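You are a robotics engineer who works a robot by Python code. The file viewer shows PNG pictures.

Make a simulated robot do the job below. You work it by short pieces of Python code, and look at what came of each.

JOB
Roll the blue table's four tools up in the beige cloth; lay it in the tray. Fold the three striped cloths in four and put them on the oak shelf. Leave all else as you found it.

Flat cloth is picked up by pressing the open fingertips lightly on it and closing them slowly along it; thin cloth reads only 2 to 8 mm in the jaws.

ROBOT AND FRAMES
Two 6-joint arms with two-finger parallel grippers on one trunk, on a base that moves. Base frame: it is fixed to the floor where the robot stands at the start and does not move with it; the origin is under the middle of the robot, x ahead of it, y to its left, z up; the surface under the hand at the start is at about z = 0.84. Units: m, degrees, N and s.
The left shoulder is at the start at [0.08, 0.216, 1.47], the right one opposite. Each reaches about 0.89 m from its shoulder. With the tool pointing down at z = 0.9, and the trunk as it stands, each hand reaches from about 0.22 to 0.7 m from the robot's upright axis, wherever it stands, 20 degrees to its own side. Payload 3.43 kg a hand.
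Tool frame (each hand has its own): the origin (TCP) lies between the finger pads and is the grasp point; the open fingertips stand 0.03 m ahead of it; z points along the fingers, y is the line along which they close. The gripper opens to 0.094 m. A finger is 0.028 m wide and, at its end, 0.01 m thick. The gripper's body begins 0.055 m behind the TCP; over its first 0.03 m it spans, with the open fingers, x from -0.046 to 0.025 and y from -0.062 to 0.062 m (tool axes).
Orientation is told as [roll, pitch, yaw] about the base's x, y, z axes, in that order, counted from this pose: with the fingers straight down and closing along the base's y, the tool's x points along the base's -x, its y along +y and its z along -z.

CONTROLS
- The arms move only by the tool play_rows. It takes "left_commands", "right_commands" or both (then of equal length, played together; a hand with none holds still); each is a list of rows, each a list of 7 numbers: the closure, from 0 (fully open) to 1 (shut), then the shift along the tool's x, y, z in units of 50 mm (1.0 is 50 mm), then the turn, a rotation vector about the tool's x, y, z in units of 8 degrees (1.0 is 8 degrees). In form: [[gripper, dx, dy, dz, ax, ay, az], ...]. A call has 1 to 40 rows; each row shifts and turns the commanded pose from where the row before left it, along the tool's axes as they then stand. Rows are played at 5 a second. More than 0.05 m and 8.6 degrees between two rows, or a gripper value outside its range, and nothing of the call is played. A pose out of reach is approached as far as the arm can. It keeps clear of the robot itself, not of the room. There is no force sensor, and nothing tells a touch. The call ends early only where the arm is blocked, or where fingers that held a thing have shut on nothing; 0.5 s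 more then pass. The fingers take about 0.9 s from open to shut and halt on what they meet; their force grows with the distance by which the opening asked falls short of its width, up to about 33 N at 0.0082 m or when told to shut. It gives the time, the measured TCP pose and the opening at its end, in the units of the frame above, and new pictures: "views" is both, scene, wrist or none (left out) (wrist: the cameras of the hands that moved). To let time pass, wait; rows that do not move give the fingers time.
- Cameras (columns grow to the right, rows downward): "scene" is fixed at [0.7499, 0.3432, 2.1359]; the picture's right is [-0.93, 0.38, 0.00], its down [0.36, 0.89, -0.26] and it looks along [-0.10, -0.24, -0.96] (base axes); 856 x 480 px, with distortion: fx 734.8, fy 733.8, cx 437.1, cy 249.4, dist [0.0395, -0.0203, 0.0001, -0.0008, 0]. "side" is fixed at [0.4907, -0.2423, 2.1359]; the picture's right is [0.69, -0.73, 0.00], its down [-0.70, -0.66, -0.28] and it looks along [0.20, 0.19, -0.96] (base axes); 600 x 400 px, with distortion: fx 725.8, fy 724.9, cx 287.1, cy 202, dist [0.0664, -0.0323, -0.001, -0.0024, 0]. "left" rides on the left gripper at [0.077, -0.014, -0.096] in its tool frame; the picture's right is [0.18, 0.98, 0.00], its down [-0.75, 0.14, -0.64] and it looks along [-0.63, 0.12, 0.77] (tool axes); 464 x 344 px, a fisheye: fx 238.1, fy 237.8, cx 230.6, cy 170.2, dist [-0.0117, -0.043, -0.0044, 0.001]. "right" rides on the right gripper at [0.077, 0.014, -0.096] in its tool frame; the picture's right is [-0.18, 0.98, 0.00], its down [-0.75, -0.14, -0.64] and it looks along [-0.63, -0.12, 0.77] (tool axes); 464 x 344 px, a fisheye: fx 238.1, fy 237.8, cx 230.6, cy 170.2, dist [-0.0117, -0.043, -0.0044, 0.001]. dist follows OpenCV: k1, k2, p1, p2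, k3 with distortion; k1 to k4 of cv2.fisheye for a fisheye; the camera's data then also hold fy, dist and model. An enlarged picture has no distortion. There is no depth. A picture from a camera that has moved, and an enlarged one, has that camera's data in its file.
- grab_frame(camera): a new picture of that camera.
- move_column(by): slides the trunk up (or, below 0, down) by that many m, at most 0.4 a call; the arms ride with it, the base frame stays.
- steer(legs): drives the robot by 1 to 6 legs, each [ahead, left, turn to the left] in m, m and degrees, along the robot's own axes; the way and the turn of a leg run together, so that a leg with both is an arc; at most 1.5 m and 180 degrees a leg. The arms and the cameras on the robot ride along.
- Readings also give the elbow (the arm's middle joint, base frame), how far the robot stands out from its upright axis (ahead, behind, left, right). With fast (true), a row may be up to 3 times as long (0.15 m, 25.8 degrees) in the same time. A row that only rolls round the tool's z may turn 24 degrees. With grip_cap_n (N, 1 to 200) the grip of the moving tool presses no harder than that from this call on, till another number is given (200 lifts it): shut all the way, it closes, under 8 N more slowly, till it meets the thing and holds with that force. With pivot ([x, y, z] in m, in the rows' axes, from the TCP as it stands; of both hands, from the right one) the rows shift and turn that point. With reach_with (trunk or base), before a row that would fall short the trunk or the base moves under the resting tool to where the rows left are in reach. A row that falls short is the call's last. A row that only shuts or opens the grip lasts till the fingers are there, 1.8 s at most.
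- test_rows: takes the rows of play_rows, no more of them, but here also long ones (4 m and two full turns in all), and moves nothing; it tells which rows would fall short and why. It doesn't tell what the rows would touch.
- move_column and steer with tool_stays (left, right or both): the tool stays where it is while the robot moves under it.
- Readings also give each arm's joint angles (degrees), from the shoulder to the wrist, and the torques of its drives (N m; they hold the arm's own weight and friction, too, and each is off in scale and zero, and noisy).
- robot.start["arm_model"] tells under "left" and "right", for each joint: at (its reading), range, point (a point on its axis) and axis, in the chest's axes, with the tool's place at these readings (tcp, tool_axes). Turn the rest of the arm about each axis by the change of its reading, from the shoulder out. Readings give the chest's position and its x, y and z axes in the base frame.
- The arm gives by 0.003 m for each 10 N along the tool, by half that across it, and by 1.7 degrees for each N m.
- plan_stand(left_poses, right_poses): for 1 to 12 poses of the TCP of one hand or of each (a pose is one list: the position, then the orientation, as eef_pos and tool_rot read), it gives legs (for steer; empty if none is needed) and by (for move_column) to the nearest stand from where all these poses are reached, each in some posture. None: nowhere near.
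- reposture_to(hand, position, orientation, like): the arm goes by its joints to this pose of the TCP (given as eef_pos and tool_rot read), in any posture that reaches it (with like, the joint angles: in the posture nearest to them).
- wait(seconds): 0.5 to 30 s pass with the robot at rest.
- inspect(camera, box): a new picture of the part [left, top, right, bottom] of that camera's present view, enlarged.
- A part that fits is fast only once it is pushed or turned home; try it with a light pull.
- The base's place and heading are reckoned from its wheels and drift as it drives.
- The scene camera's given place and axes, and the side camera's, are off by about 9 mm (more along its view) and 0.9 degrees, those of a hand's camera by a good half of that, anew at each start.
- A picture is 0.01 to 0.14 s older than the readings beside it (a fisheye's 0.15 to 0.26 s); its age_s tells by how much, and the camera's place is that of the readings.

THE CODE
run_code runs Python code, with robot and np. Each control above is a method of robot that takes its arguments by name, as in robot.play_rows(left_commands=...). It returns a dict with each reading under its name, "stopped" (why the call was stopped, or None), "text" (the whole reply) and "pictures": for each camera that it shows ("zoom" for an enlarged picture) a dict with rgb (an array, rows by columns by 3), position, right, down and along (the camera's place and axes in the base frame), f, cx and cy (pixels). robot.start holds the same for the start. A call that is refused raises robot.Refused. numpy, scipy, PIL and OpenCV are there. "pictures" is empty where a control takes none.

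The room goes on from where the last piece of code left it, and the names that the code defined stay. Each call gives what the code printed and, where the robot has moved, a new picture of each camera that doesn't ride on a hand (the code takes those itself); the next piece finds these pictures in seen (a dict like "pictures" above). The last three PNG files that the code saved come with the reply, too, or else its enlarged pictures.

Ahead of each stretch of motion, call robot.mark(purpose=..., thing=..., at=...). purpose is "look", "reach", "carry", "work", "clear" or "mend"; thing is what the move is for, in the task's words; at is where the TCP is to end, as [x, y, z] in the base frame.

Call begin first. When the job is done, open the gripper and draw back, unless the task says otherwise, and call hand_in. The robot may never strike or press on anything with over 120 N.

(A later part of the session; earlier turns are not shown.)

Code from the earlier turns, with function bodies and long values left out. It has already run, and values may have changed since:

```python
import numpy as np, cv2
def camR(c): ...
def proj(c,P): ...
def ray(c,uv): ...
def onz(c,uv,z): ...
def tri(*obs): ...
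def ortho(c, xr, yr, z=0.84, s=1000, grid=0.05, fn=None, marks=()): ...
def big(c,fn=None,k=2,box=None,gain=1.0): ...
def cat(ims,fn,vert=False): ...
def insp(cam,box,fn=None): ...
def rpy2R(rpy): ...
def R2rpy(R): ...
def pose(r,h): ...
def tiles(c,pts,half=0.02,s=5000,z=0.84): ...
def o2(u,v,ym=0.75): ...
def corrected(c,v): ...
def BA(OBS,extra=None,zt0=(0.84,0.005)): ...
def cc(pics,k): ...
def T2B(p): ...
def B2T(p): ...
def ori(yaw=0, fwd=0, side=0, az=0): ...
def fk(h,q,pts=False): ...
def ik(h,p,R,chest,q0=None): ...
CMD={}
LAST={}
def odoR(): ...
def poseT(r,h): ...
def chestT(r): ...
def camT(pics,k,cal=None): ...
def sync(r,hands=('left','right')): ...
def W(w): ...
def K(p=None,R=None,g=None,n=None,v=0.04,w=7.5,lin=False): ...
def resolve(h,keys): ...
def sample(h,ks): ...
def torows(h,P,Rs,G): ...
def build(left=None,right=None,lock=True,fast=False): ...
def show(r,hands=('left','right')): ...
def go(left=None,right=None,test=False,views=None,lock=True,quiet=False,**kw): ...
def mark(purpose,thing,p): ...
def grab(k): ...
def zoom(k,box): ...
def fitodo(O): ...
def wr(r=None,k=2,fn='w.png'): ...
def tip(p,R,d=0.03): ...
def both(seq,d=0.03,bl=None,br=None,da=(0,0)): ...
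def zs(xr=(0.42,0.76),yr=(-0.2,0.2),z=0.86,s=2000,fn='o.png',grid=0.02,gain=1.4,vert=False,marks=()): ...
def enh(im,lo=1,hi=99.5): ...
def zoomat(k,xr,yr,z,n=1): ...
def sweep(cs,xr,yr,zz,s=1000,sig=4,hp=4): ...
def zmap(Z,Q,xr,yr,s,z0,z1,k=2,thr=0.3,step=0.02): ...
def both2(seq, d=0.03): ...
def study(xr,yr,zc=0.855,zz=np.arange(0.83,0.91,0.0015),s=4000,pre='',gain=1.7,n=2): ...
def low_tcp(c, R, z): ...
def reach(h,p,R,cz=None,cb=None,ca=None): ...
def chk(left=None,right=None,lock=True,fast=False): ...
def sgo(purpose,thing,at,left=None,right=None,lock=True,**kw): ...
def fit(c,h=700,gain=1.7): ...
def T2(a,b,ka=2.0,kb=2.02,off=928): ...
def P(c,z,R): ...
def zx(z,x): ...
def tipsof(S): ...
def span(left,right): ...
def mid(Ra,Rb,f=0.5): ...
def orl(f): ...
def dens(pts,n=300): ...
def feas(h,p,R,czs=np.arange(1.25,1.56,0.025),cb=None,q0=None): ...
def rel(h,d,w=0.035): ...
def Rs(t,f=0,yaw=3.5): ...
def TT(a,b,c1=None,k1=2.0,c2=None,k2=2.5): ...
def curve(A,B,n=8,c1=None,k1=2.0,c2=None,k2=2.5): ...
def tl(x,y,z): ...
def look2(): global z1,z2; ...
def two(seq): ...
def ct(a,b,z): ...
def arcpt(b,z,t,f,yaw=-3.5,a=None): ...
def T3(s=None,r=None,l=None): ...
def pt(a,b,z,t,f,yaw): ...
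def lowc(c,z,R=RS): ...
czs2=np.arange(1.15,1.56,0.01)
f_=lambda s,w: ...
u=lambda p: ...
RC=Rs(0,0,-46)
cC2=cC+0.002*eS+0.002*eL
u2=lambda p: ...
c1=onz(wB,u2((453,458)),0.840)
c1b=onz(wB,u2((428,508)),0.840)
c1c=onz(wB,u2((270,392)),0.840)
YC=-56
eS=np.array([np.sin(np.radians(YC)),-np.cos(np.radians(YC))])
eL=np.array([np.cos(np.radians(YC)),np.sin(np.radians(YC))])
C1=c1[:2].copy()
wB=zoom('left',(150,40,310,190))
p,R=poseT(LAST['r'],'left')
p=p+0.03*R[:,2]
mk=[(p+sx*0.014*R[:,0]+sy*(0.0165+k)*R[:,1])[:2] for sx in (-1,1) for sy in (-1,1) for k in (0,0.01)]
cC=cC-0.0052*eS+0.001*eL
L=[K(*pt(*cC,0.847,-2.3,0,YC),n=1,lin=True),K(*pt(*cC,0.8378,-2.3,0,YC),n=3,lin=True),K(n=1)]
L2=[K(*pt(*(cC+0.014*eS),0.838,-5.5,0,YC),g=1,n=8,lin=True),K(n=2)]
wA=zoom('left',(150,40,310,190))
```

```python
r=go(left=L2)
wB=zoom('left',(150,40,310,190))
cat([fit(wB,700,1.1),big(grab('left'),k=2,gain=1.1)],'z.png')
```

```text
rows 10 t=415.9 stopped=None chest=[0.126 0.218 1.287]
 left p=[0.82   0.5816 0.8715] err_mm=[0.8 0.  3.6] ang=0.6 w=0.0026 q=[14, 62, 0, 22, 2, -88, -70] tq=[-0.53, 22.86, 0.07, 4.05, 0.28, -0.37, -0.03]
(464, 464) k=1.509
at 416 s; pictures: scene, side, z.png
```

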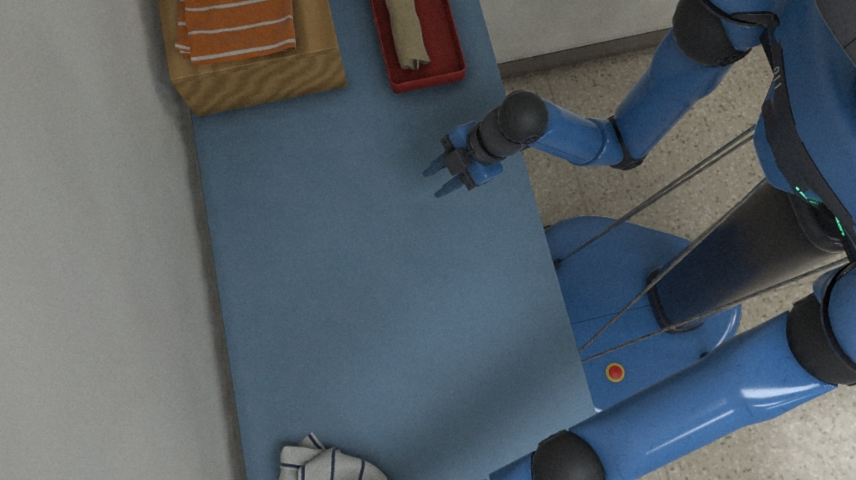

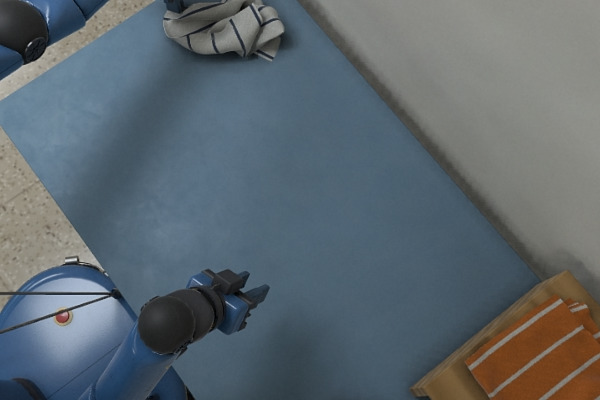

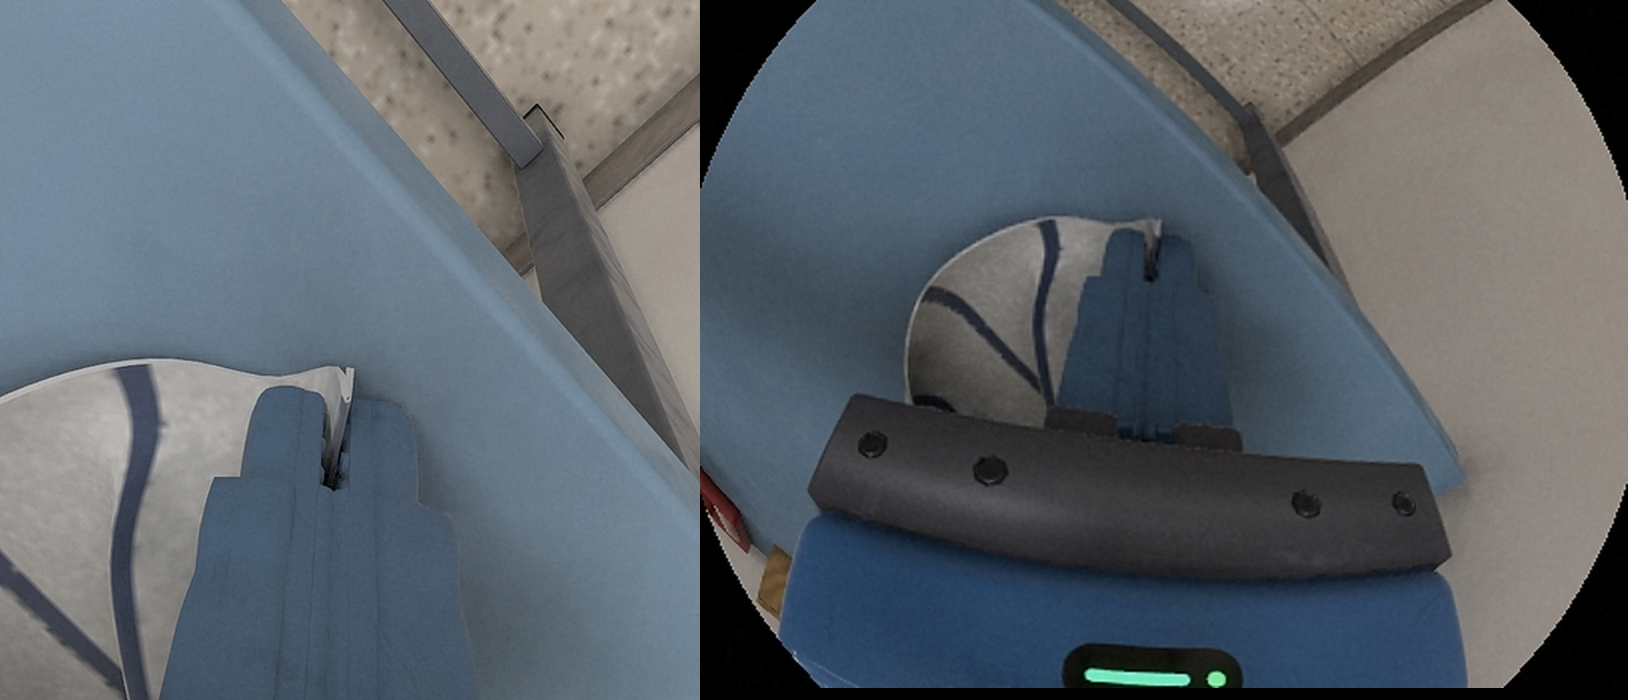

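```python
RH=ori(-90,52)
L=[K(*pt(0.812,0.572,0.875,-2,0,-57),n=2),K(*pt(0.775,0.50,0.955,14,0,-72),n=5)]
r=sgo('work','white striped cloth, unfold',P((0.66,0.27),1.25,RH),left=L)
r=robot.move_column(by=0.19); sync(r); show(r)
feas('left',P((0.66,0.27),1.25,RH),RH,czs=czs2); feas('left',P((0.66,0.27),1.25,ori(-90,58)),ori(-90,58),czs=czs2)
wr()
```

```text
rows 7 t=418.0 stopped=None chest=[0.127 0.219 1.287]
 left p=[0.7676 0.4976 0.9833] err_mm=[-0.5 -0.2 -0.8] ang=0.2 w=0.0024 q=[5, 36, 0, 92, -3, -114, -79] tq=[-0.23, 22.72, -0.31, 5.83, 0.07, 0.19, 0.01]
t=420.9 stopped=None chest=[0.127 0.218 1.477]
 left p=[0.7683 0.4977 1.1719] err_mm=[0. 0. 0.] ang=0.0 w=0.0024 q=[5, 36, 0, 92, -3, -114, -79] tq=[-0.73, 23.05, 0.18, 6.73, -0.04, 0.03, -0.05]
 right p=[0.5816 0.0201 1.18  ] err_mm=[0. 0. 0.] ang=0.0 w=0.0300 q=[-4, 0, 0, 143, -2, -108, -18] tq=[1.72, 7.7, 0.32, 6.18, -0.01, 0.38, -0.05]
left [0.636 0.27  1.268] (np.float64(1.42), np.float64(1.56))
left [0.635 0.27  1.266] (np.float64(1.37), np.float64(1.56))
at 423 s; pictures: scene, side, w.png
```

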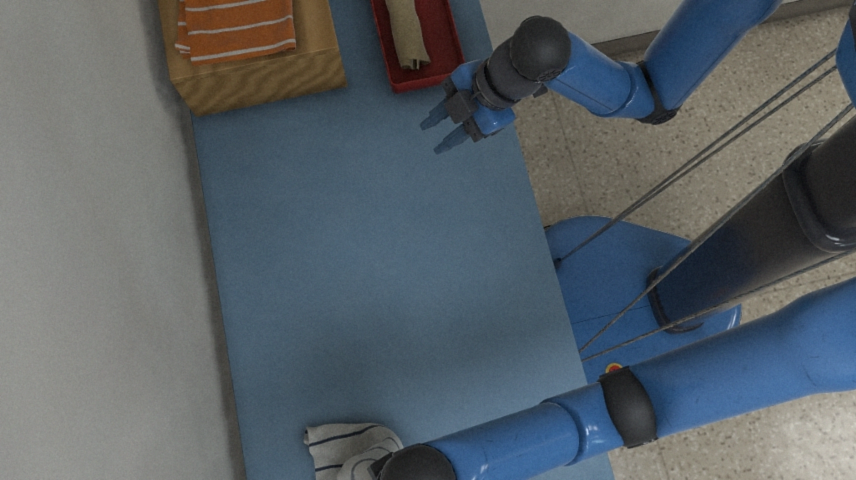

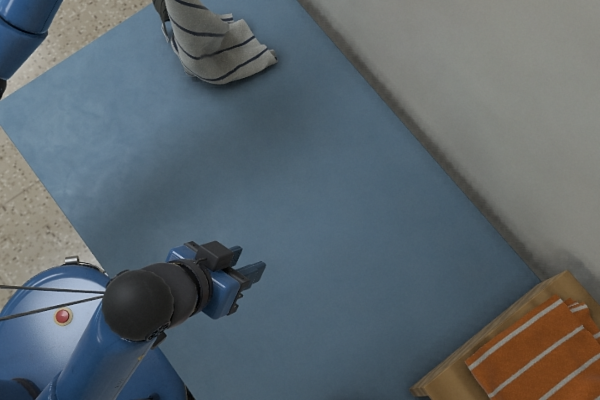

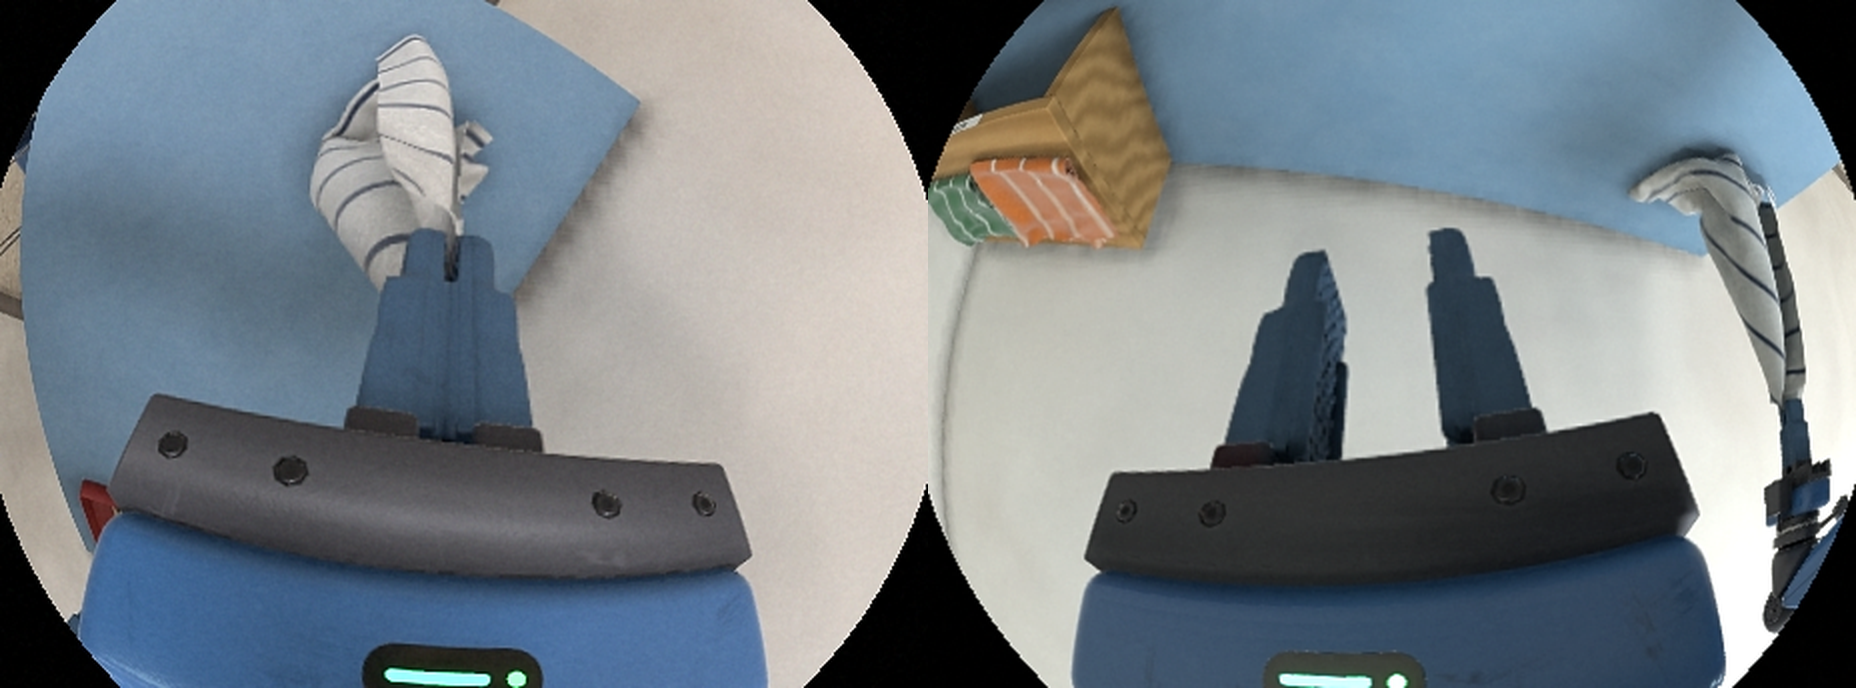

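```python
Rm=mid(CMD['left'][1],RH,0.55)
L=[K(P((0.73,0.41),1.22,Rm),Rm,n=5),K(P((0.66,0.29),1.265,RH),RH,n=7)]
Rr=[K((0.575,0.0,1.10),ori(45,28),n=6),K((0.57,-0.01,1.0),ori(70,18),n=6)]
r=sgo('work','white striped cloth, unfold',P((0.66,0.29),1.265,RH),left=L,right=Rr)
wr()
z1=zoomat('scene',(0.55,0.85),(0.15,0.45),(0.84,1.1)); z2=zoomat('side',(0.55,0.85),(0.15,0.45),(0.84,1.1))
cat([fit(z1,720,1.2).crop((250,0,1050,720)),fit(z2,720,1.1)],'z.png')
```

```text
rows 13 t=427.6 stopped=None chest=[0.127 0.218 1.477]
 left p=[0.6353 0.2895 1.2853] err_mm=[-1.1 -0.5  1.8] ang=0.3 w=0.0024 q=[-28, 16, 0, 139, -23, -105, -78] tq=[0.51, 14.64, 0.16, 4.41, -0.13, 0.6, -0.06]
 right p=[ 0.5699 -0.0105  1.    ] err_mm=[-0.1 -0.5  0. ] ang=0.3 w=0.0300 q=[3, -8, 0, 119, 1, -93, -72] tq=[1.48, 6.21, 0.31, 7.55, 0.01, 0.08, 0.01]
(856, 479) k=1.503
(600, 396) k=1.818
at 429 s; pictures: scene, side, w.png, z.png
```

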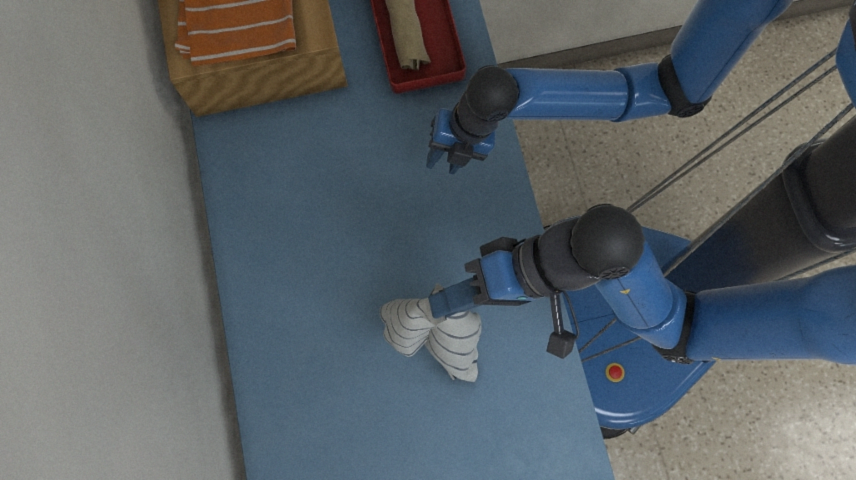

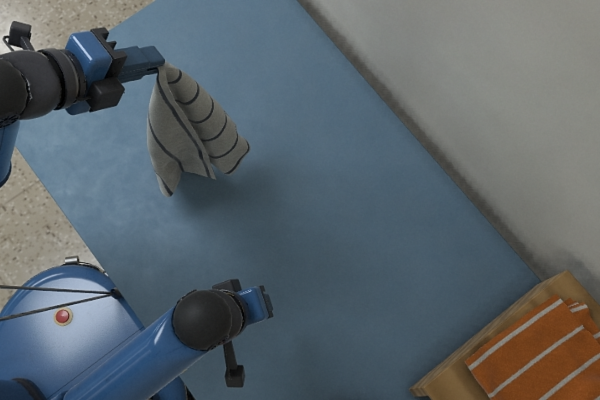

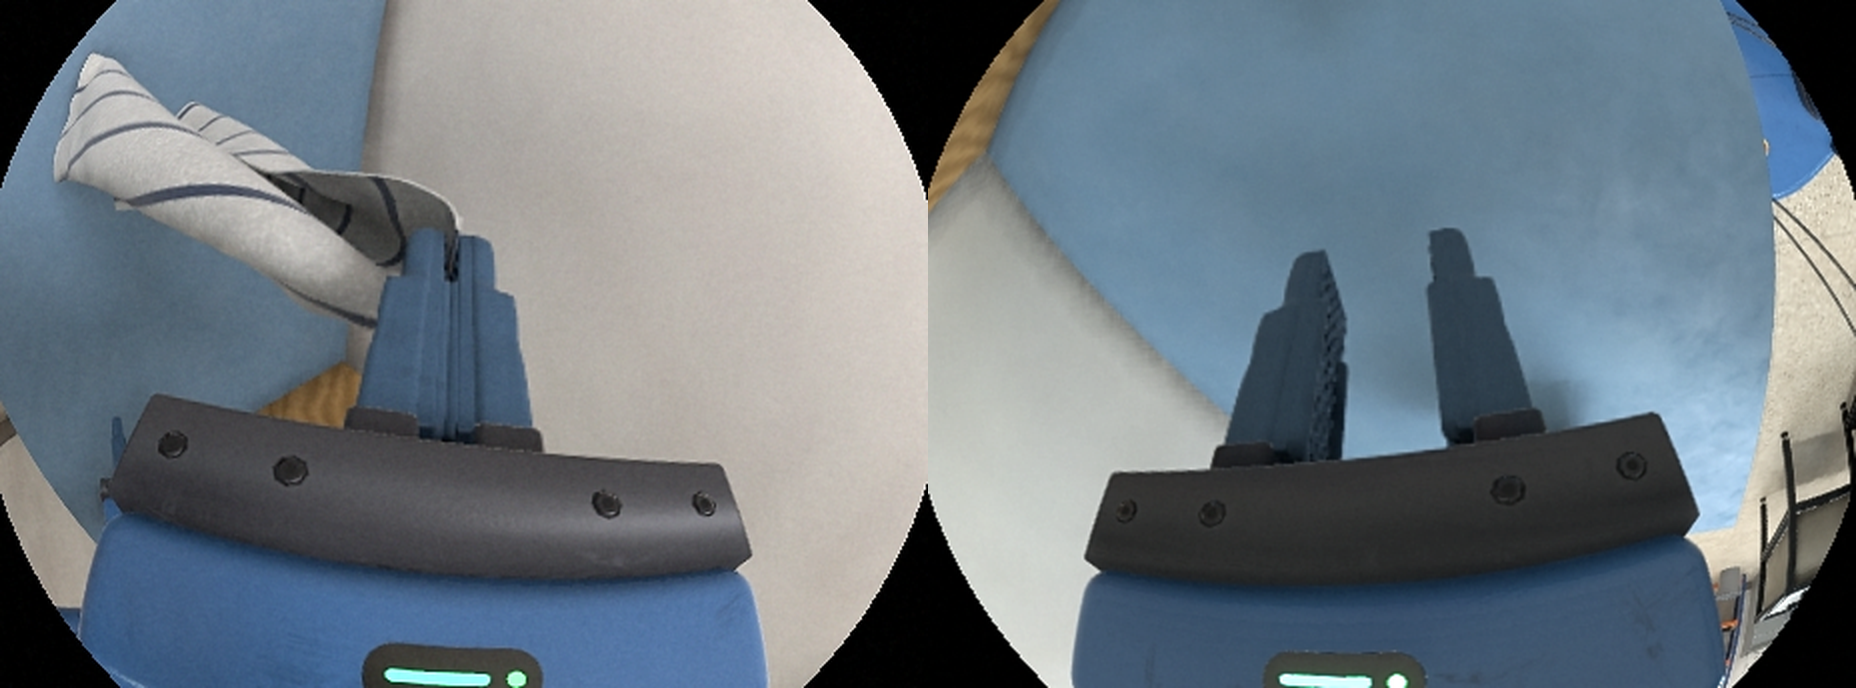

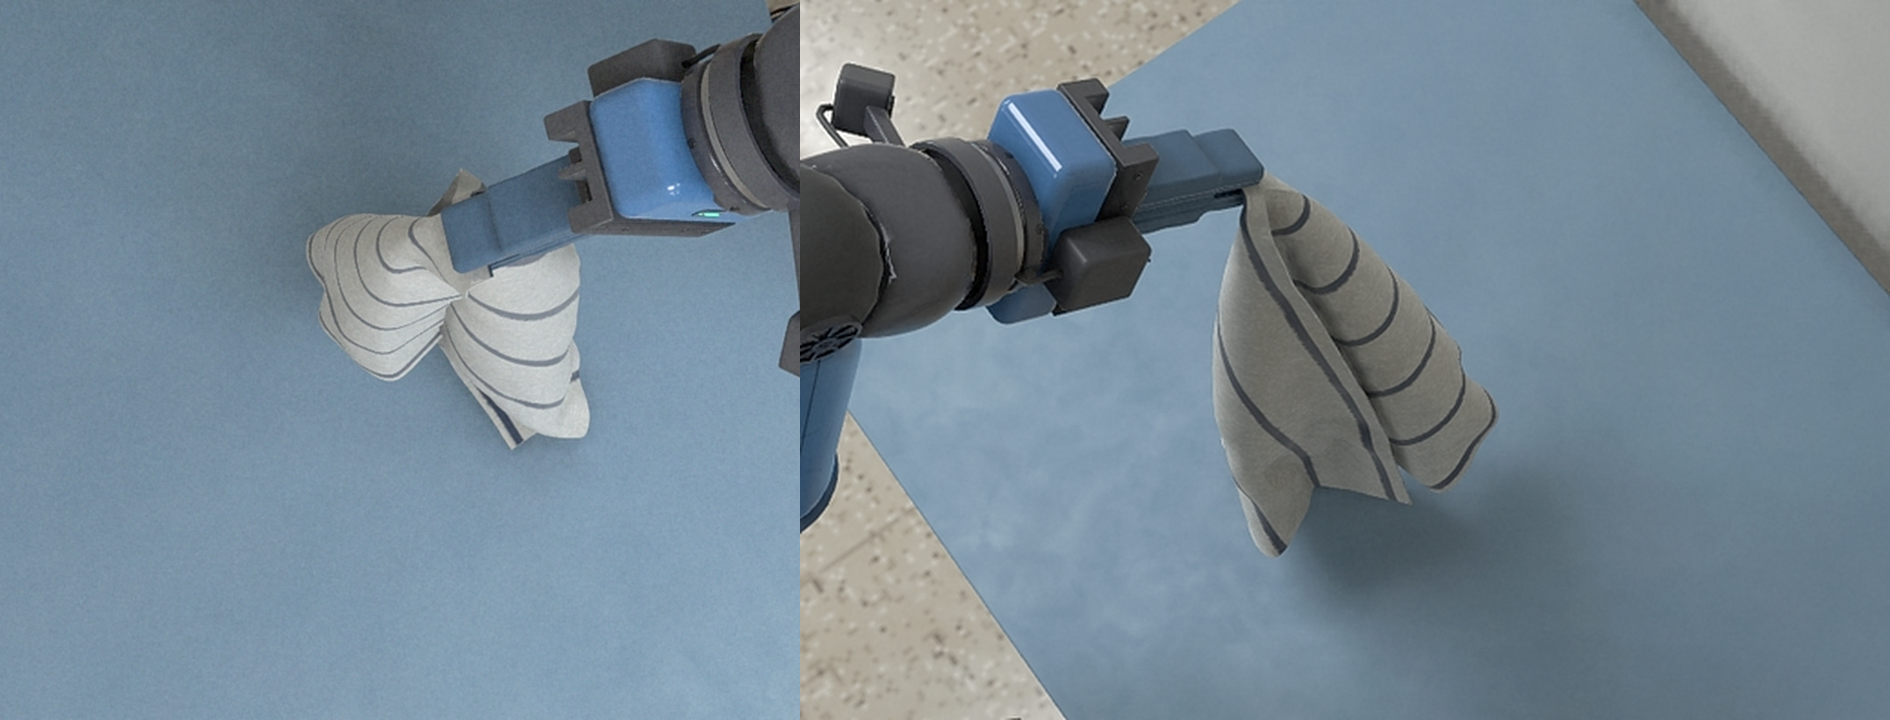

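```python
sd=zoom('side',(135,55,265,205)); sc=zoom('scene',(365,275,505,390))
cat([fit(sd,792,1.35).crop((200,0,1000,792)),fit(sc,958,1.1).crop((300,0,1450,958))],'z.png')
wB=zoom('left',(10,10,240,180)); fit(wB,928,1.2).save('z2.png')
```

```text
(600, 396) k=2.000
(856, 479) k=2.000
(464, 464) k=2.000
at 431 s; pictures: z.png, z2.png
```

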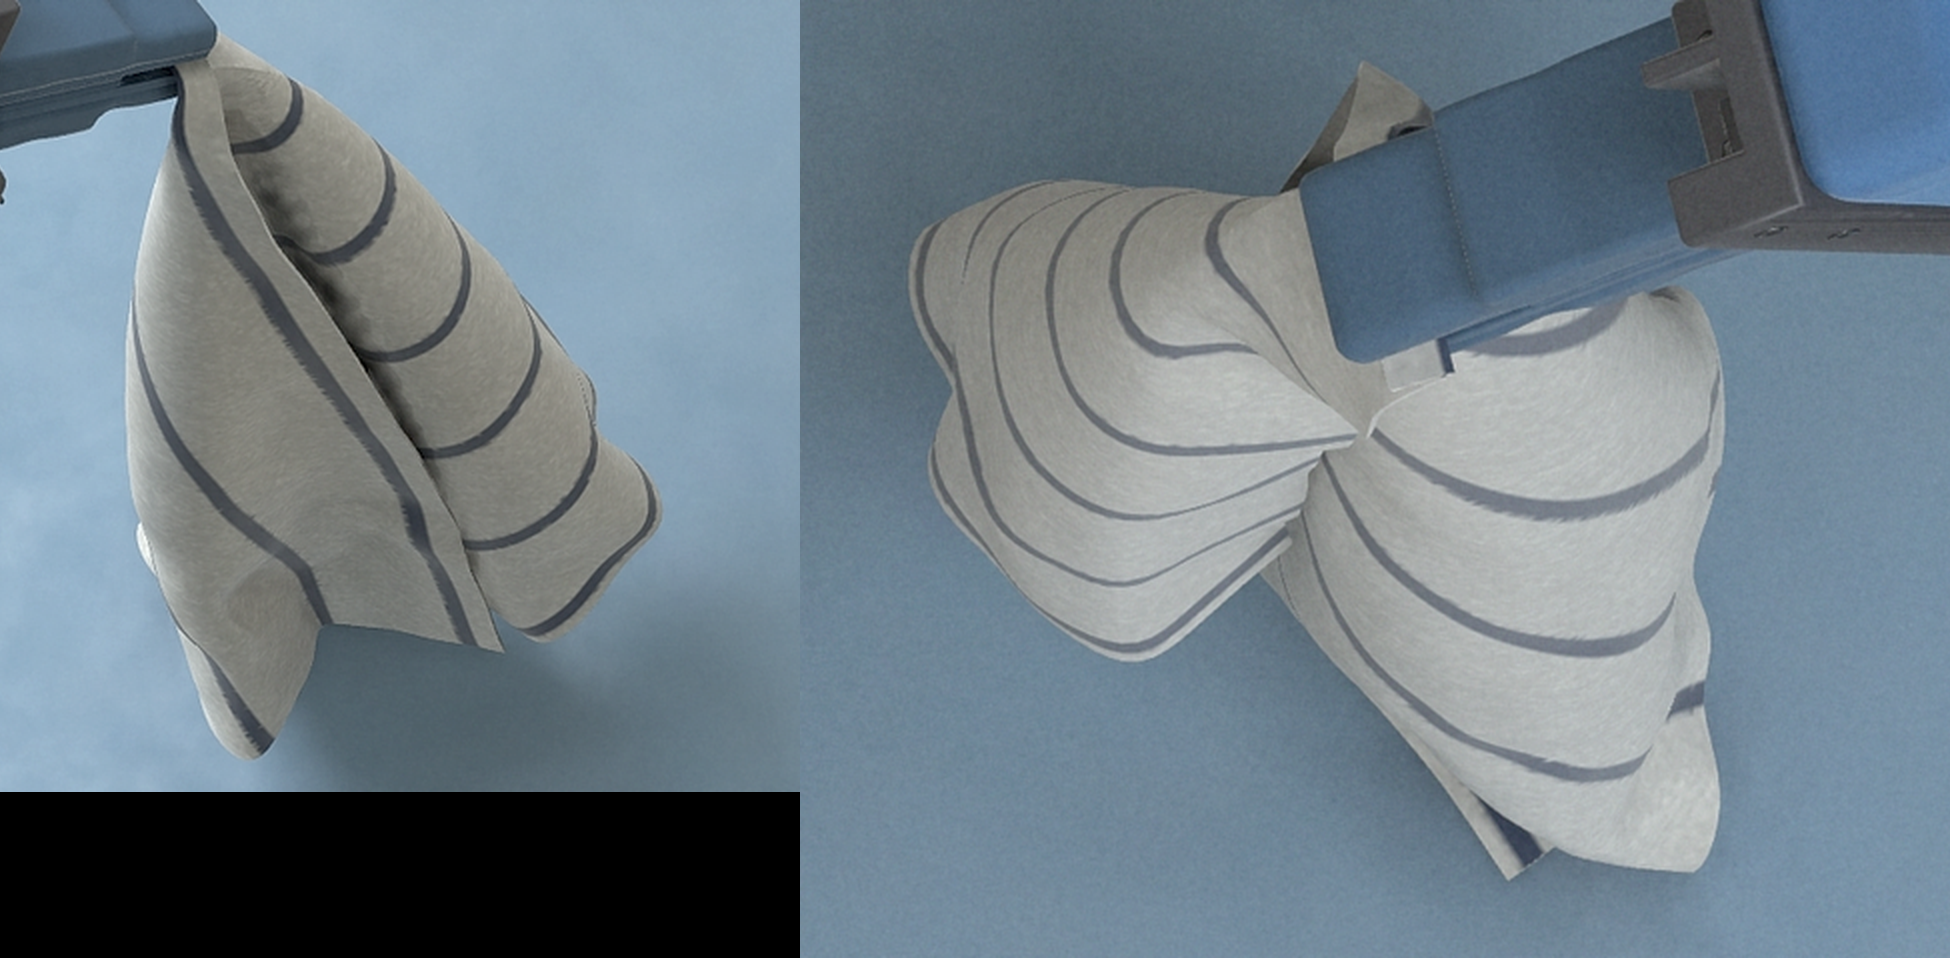

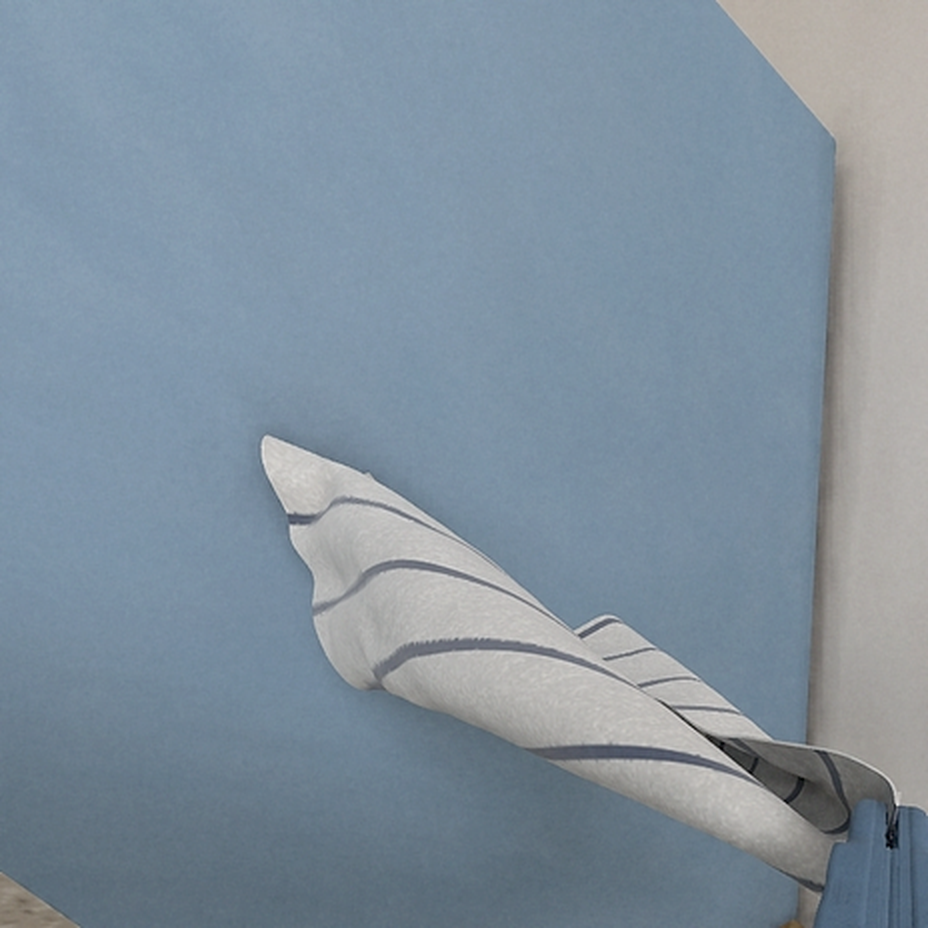

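```python
S_=lambda p:(p[0]+200,p[1]); C_=lambda p:(p[0]-800+300,p[1])
print('corner~tip',TT(S_((504,652)),C_((1363,62)),sd,2,sc,2))
print('lobe~tip',TT(S_((255,760)),C_((1363,62)),sd,2,sc,2))
print('lobe~',TT(S_((255,760)),C_((1675,290)),sd,2,sc,2), TT(S_((265,750)),(378,685),sd,2,wB,2))
hold=poseT(LAST['r'],'left'); hold=hold[0]+0.03*hold[1][:,2]
for z in (0.86,0.88,0.90,0.92,0.94):
    p=onz(sd,u(S_((504,652))),z); print(z,np.round(p,3),round(np.linalg.norm(p-hold),3),np.round((proj(sc,[p])[0]+.5)*2-.5+[500,0]), 's2',np.round(onz(sd,u(S_((326,622))),z),3))
print('diag',TT(C_((1508,880)),(369,472),sc,2,wB,2),'lobe2',TT(C_((1698,870)),(266,436),sc,2,wB,2))
```

```text
corner~tip (array([0.6468, 0.1945, 0.9968]), 0.0115)
lobe~tip (array([0.606 , 0.2039, 1.0006]), 0.0304)
lobe~ (array([0.5803, 0.2398, 0.9075]), 0.0003) (array([0.5876, 0.2395, 0.911 ]), 0.0026)
0.86 [0.674 0.233 0.86 ] 0.411 [1231.  398.] s2 [0.631 0.28  0.86 ]
0.88 [0.671 0.227 0.88 ] 0.392 [1233.  351.] s2 [0.63  0.273 0.88 ]
0.9 [0.669 0.22  0.9  ] 0.373 [1235.  302.] s2 [0.628 0.266 0.9  ]
0.92 [0.667 0.214 0.92 ] 0.355 [1237.  252.] s2 [0.626 0.259 0.92 ]
0.94 [0.664 0.208 0.94 ] 0.337 [1239.  201.] s2 [0.624 0.252 0.94 ]
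diag (array([0.6403, 0.3428, 0.8531]), 0.0014) lobe2 (array([0.6024, 0.3511, 0.8718]), 0.0019)
at 431 s; pictures: none, as the robot has not moved
```

```python
def LH(a,b,z,t=52,yaw=-90,az=0):
    R=ori(yaw,t,az=az); return P((a,b),z,R),R
L=[K(*LH(0.666,0.294,1.215),n=3),K(*LH(0.70,0.316,1.178,51),n=3),K(*LH(0.765,0.358,1.118,48),n=5),K(*LH(0.82,0.392,1.065,45),n=5)]
r=sgo('work','white striped cloth, unfold',LH(0.82,0.392,1.065,45)[0],left=L)
zs((0.56,0.86),(0.14,0.44),z=0.842,s=3000,grid=0.02,fn='o.png',gain=1.1)
wr()
```

```text
rows 16 t=435.1 stopped=None chest=[0.127 0.218 1.477]
 left p=[0.798  0.3915 1.088 ] err_mm=[-0.8 -0.5  1.8] ang=0.5 w=0.0024 q=[-6, 17, 0, 96, -4, -68, -84] tq=[-0.39, 16.95, 0.24, 8.07, -0.25, 0.48, -0.04]
at 436 s; pictures: scene, side, o.png, w.png
```

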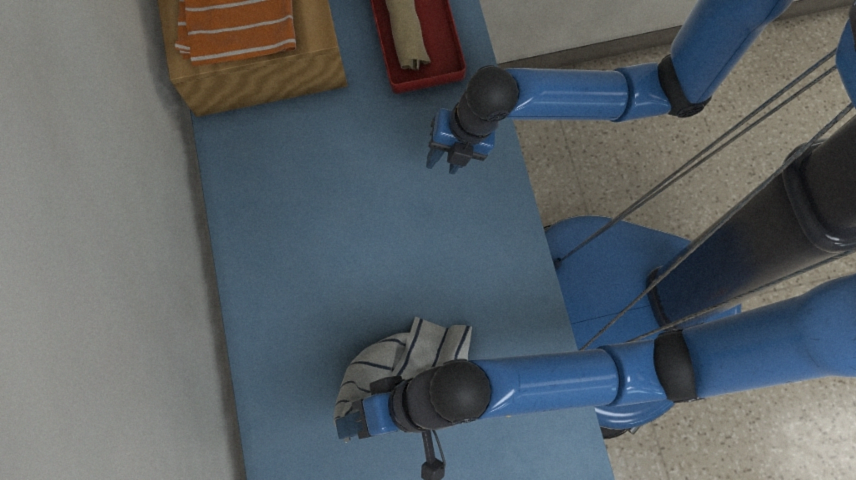

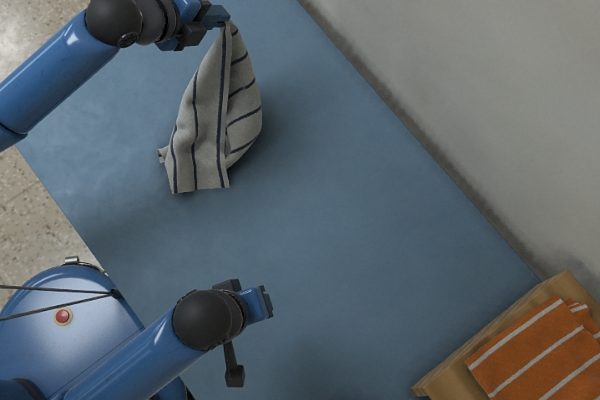

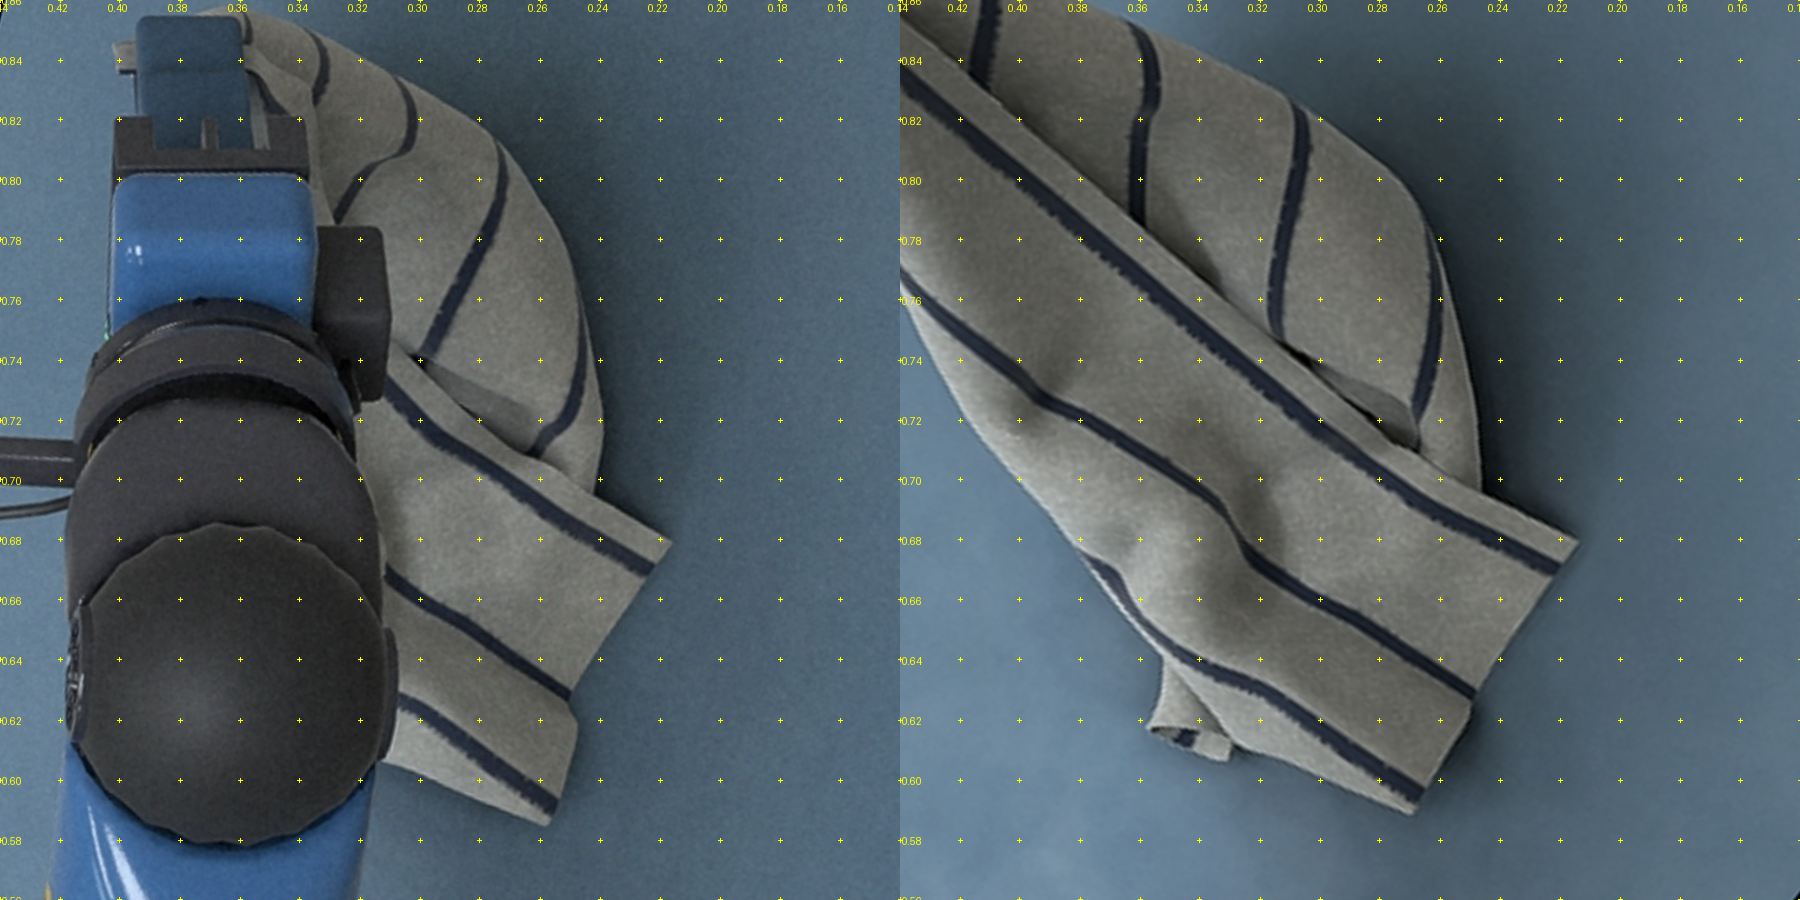

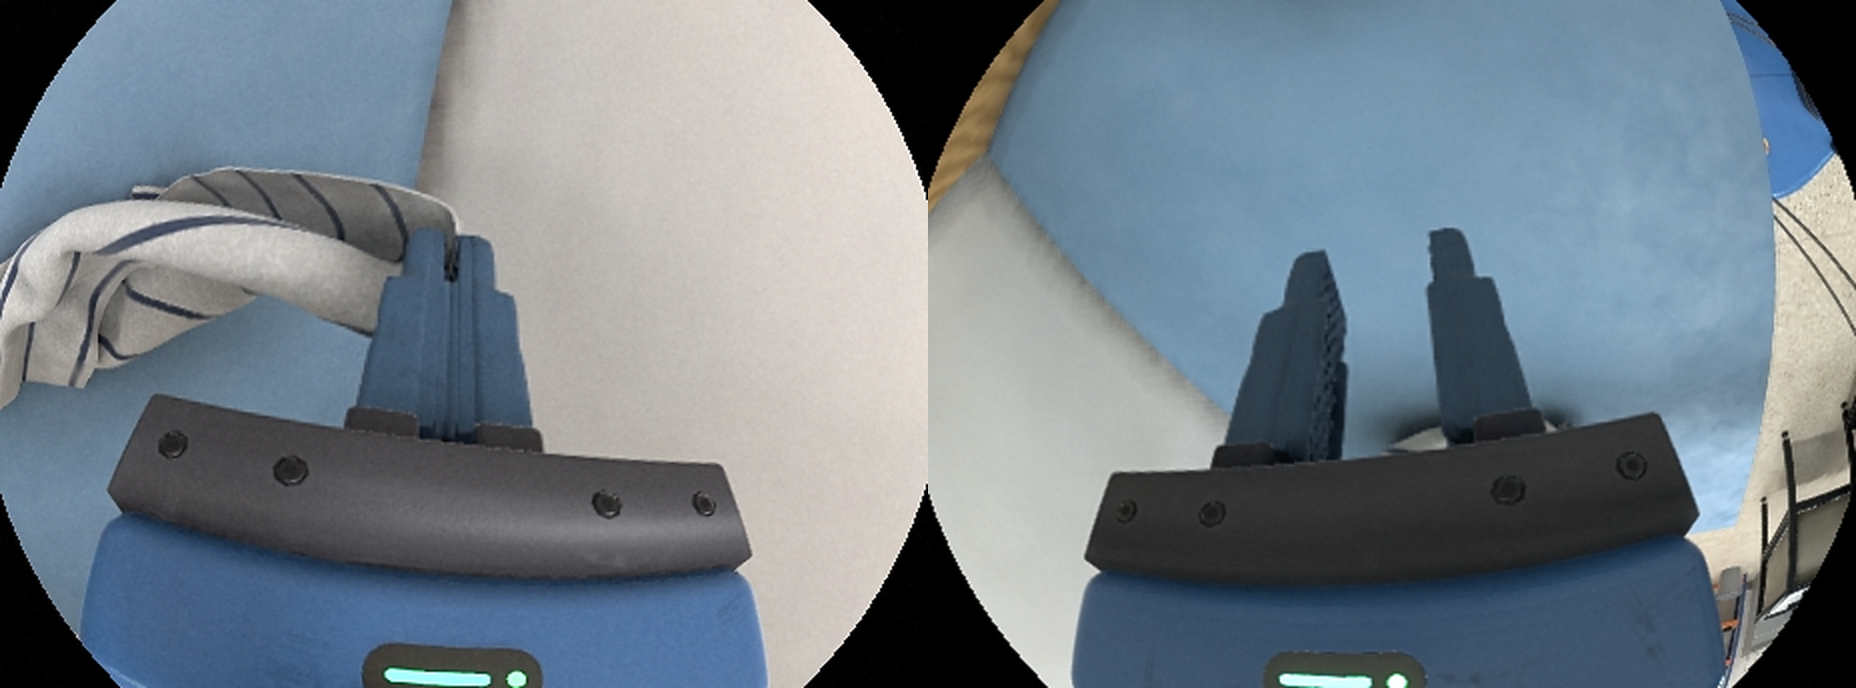

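```python
sd=zoomat('side',(0.62,0.73),(0.19,0.30),(0.84,0.86),n=2); sc=zoomat('scene',(0.62,0.73),(0.19,0.30),(0.84,0.86),n=2)
cat([fit(sd,792,1.5).crop((200,0,1100,792)),fit(sc,958,1.5).crop((400,0,1400,958))],'z.png')
cs,Z,Q=study((0.61,0.73),(0.19,0.31),zc=0.840,zz=np.arange(0.83,0.885,0.001),s=5000,gain=1.5)
```

```text
(600, 396) k=2.000
(856, 479) k=2.000
at 436 s; pictures: z.png, o1.png, zm.png
```

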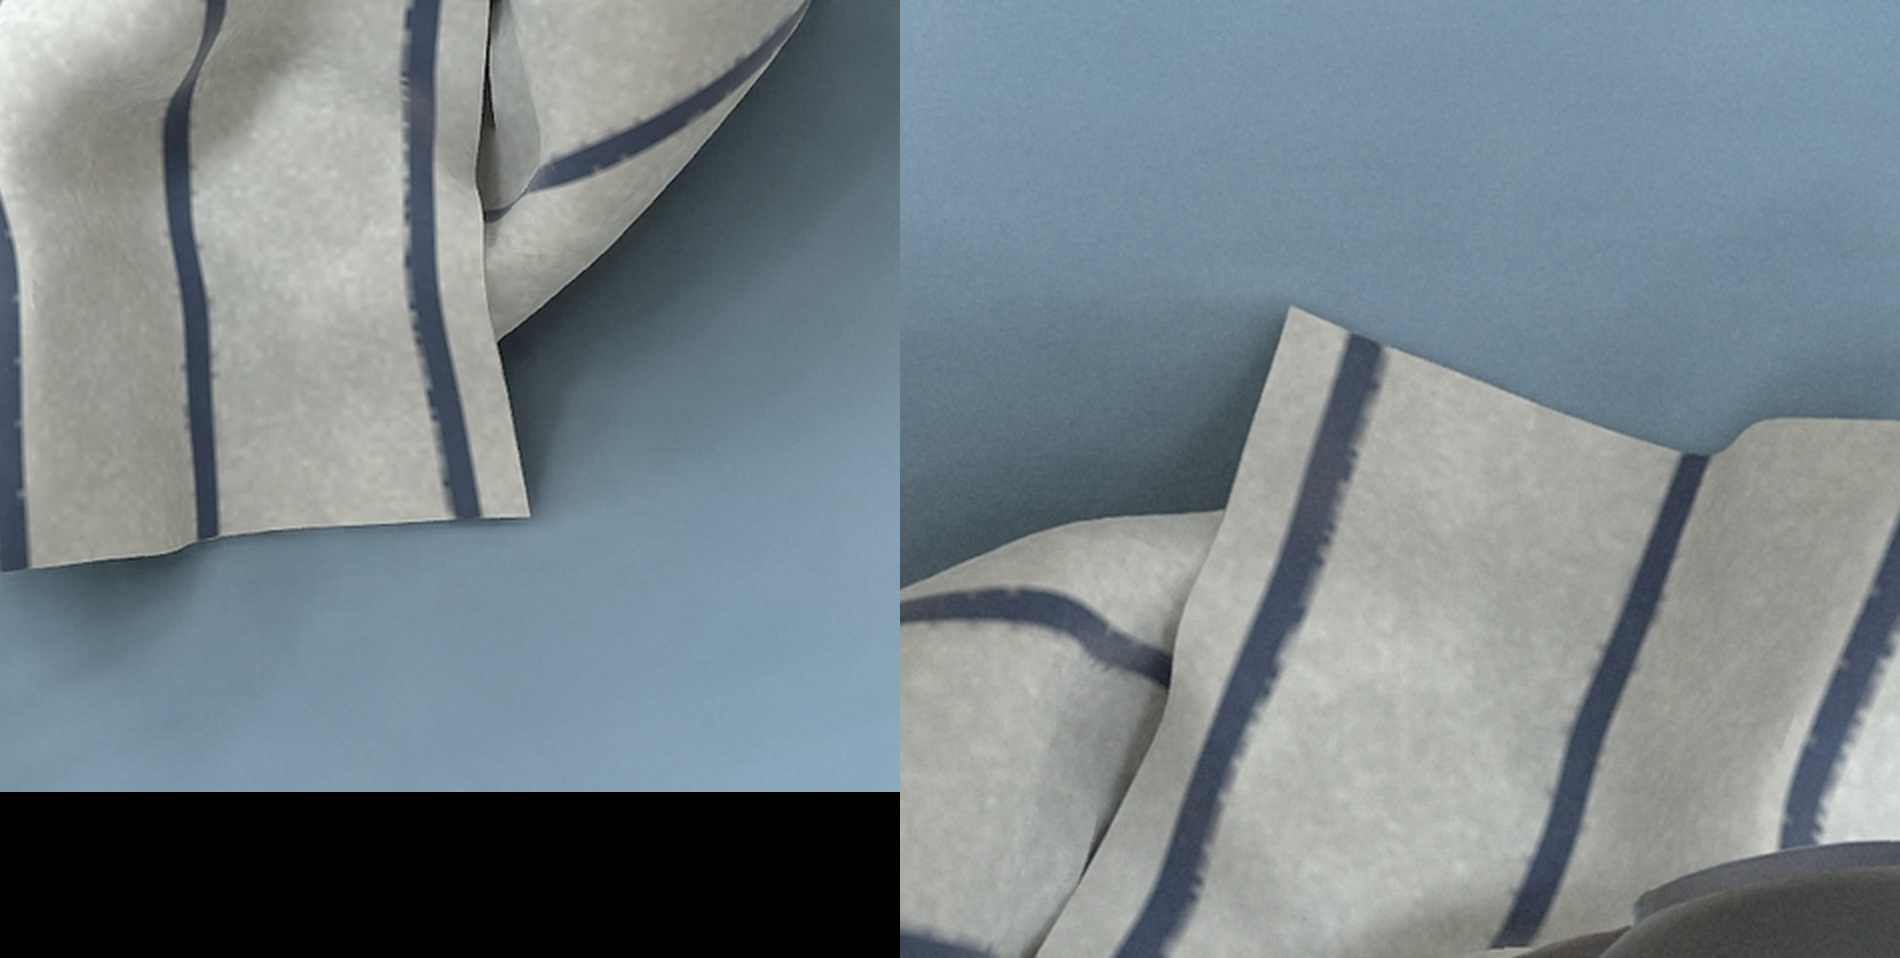

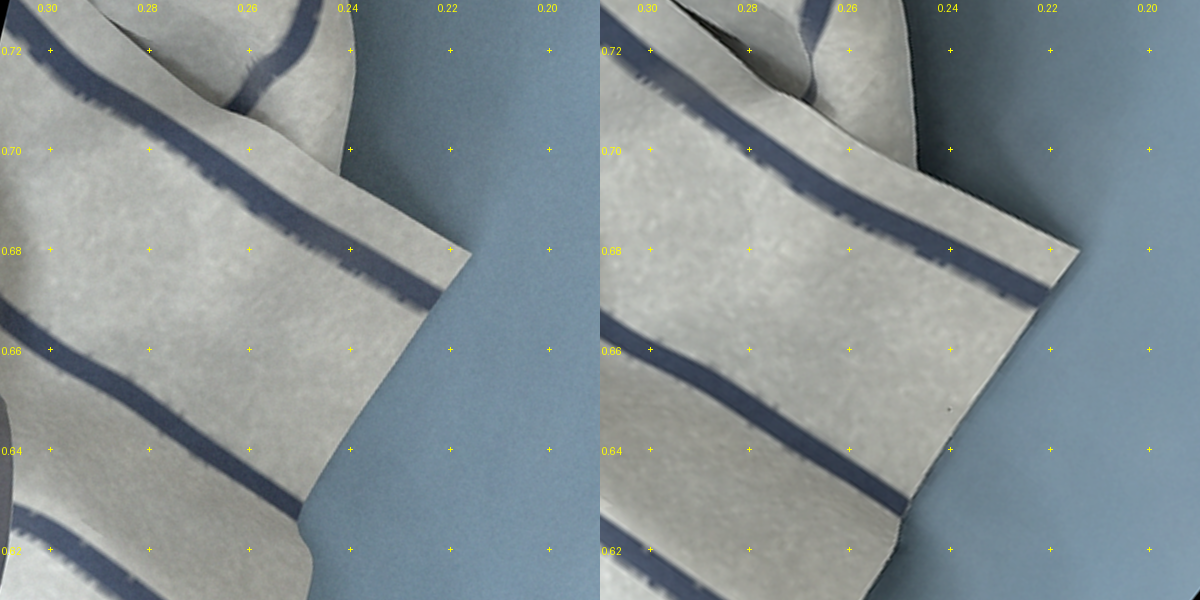

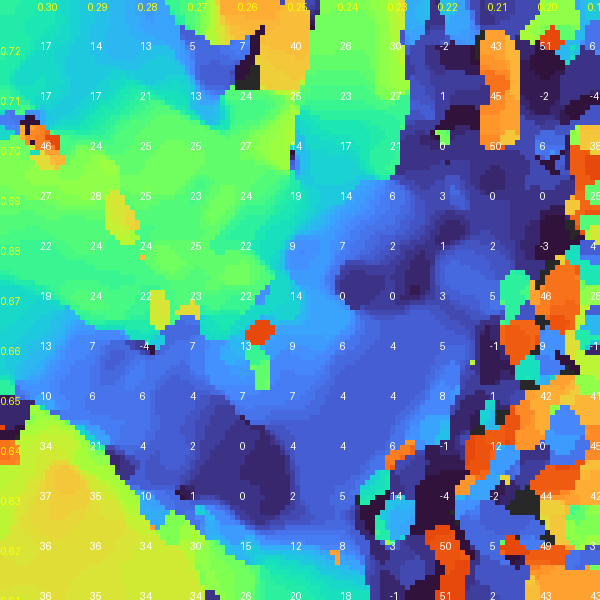

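```python
YD=57; yD=np.array([-np.sin(np.radians(YD)),np.cos(np.radians(YD))]); lD=np.array([yD[1],-yD[0]])
C4=np.array([0.679,0.215]); cD=C4+0.0105*yD+0.008*lD
feas('right',*pt(*cD,0.838,2.3,0,YD),czs=czs2)
RD=Rs(2.3,0,YD)
Rr=[K((0.635,0.13,0.955),mid(CMD['right'][1],RD,0.7),n=5),K(*pt(*(cD-0.01*lD),0.878,2.3,0,YD),n=4),K(*pt(*cD,0.853,2.3,0,YD),n=3)]
r=sgo('reach','white striped cloth, second corner',pt(*cD,0.838,2.3,0,YD)[0],right=Rr)
wB=zoom('right',(150,40,310,190))
p,R=poseT(LAST['r'],'right'); p=p+0.03*R[:,2]
mk=[(p+sx*0.014*R[:,0]+sy*(0.015+k)*R[:,1])[:2] for sx in (-1,1) for sy in (-1,1) for k in (0,0.01)]
cat([fit(wB,700,1.1),ortho(wB,(0.63,0.73),(0.18,0.28),z=0.840,s=6000,grid=0.01,marks=mk)],'z.png')
```

```text
right [0.676 0.227 0.868] (np.float64(1.28), np.float64(1.51))
rows 12 t=438.5 stopped=None chest=[0.127 0.219 1.477]
 right p=[0.6761 0.2267 0.8837] err_mm=[ 0.5 -0.1  0.7] ang=0.3 w=0.0300 q=[-25, 31, 0, 48, 2, -80, -32] tq=[1.96, 16.89, 0.2, 6.7, 0.03, -0.22, -0.1]
(464, 464) k=1.509
at 438 s; pictures: scene, side, z.png
```

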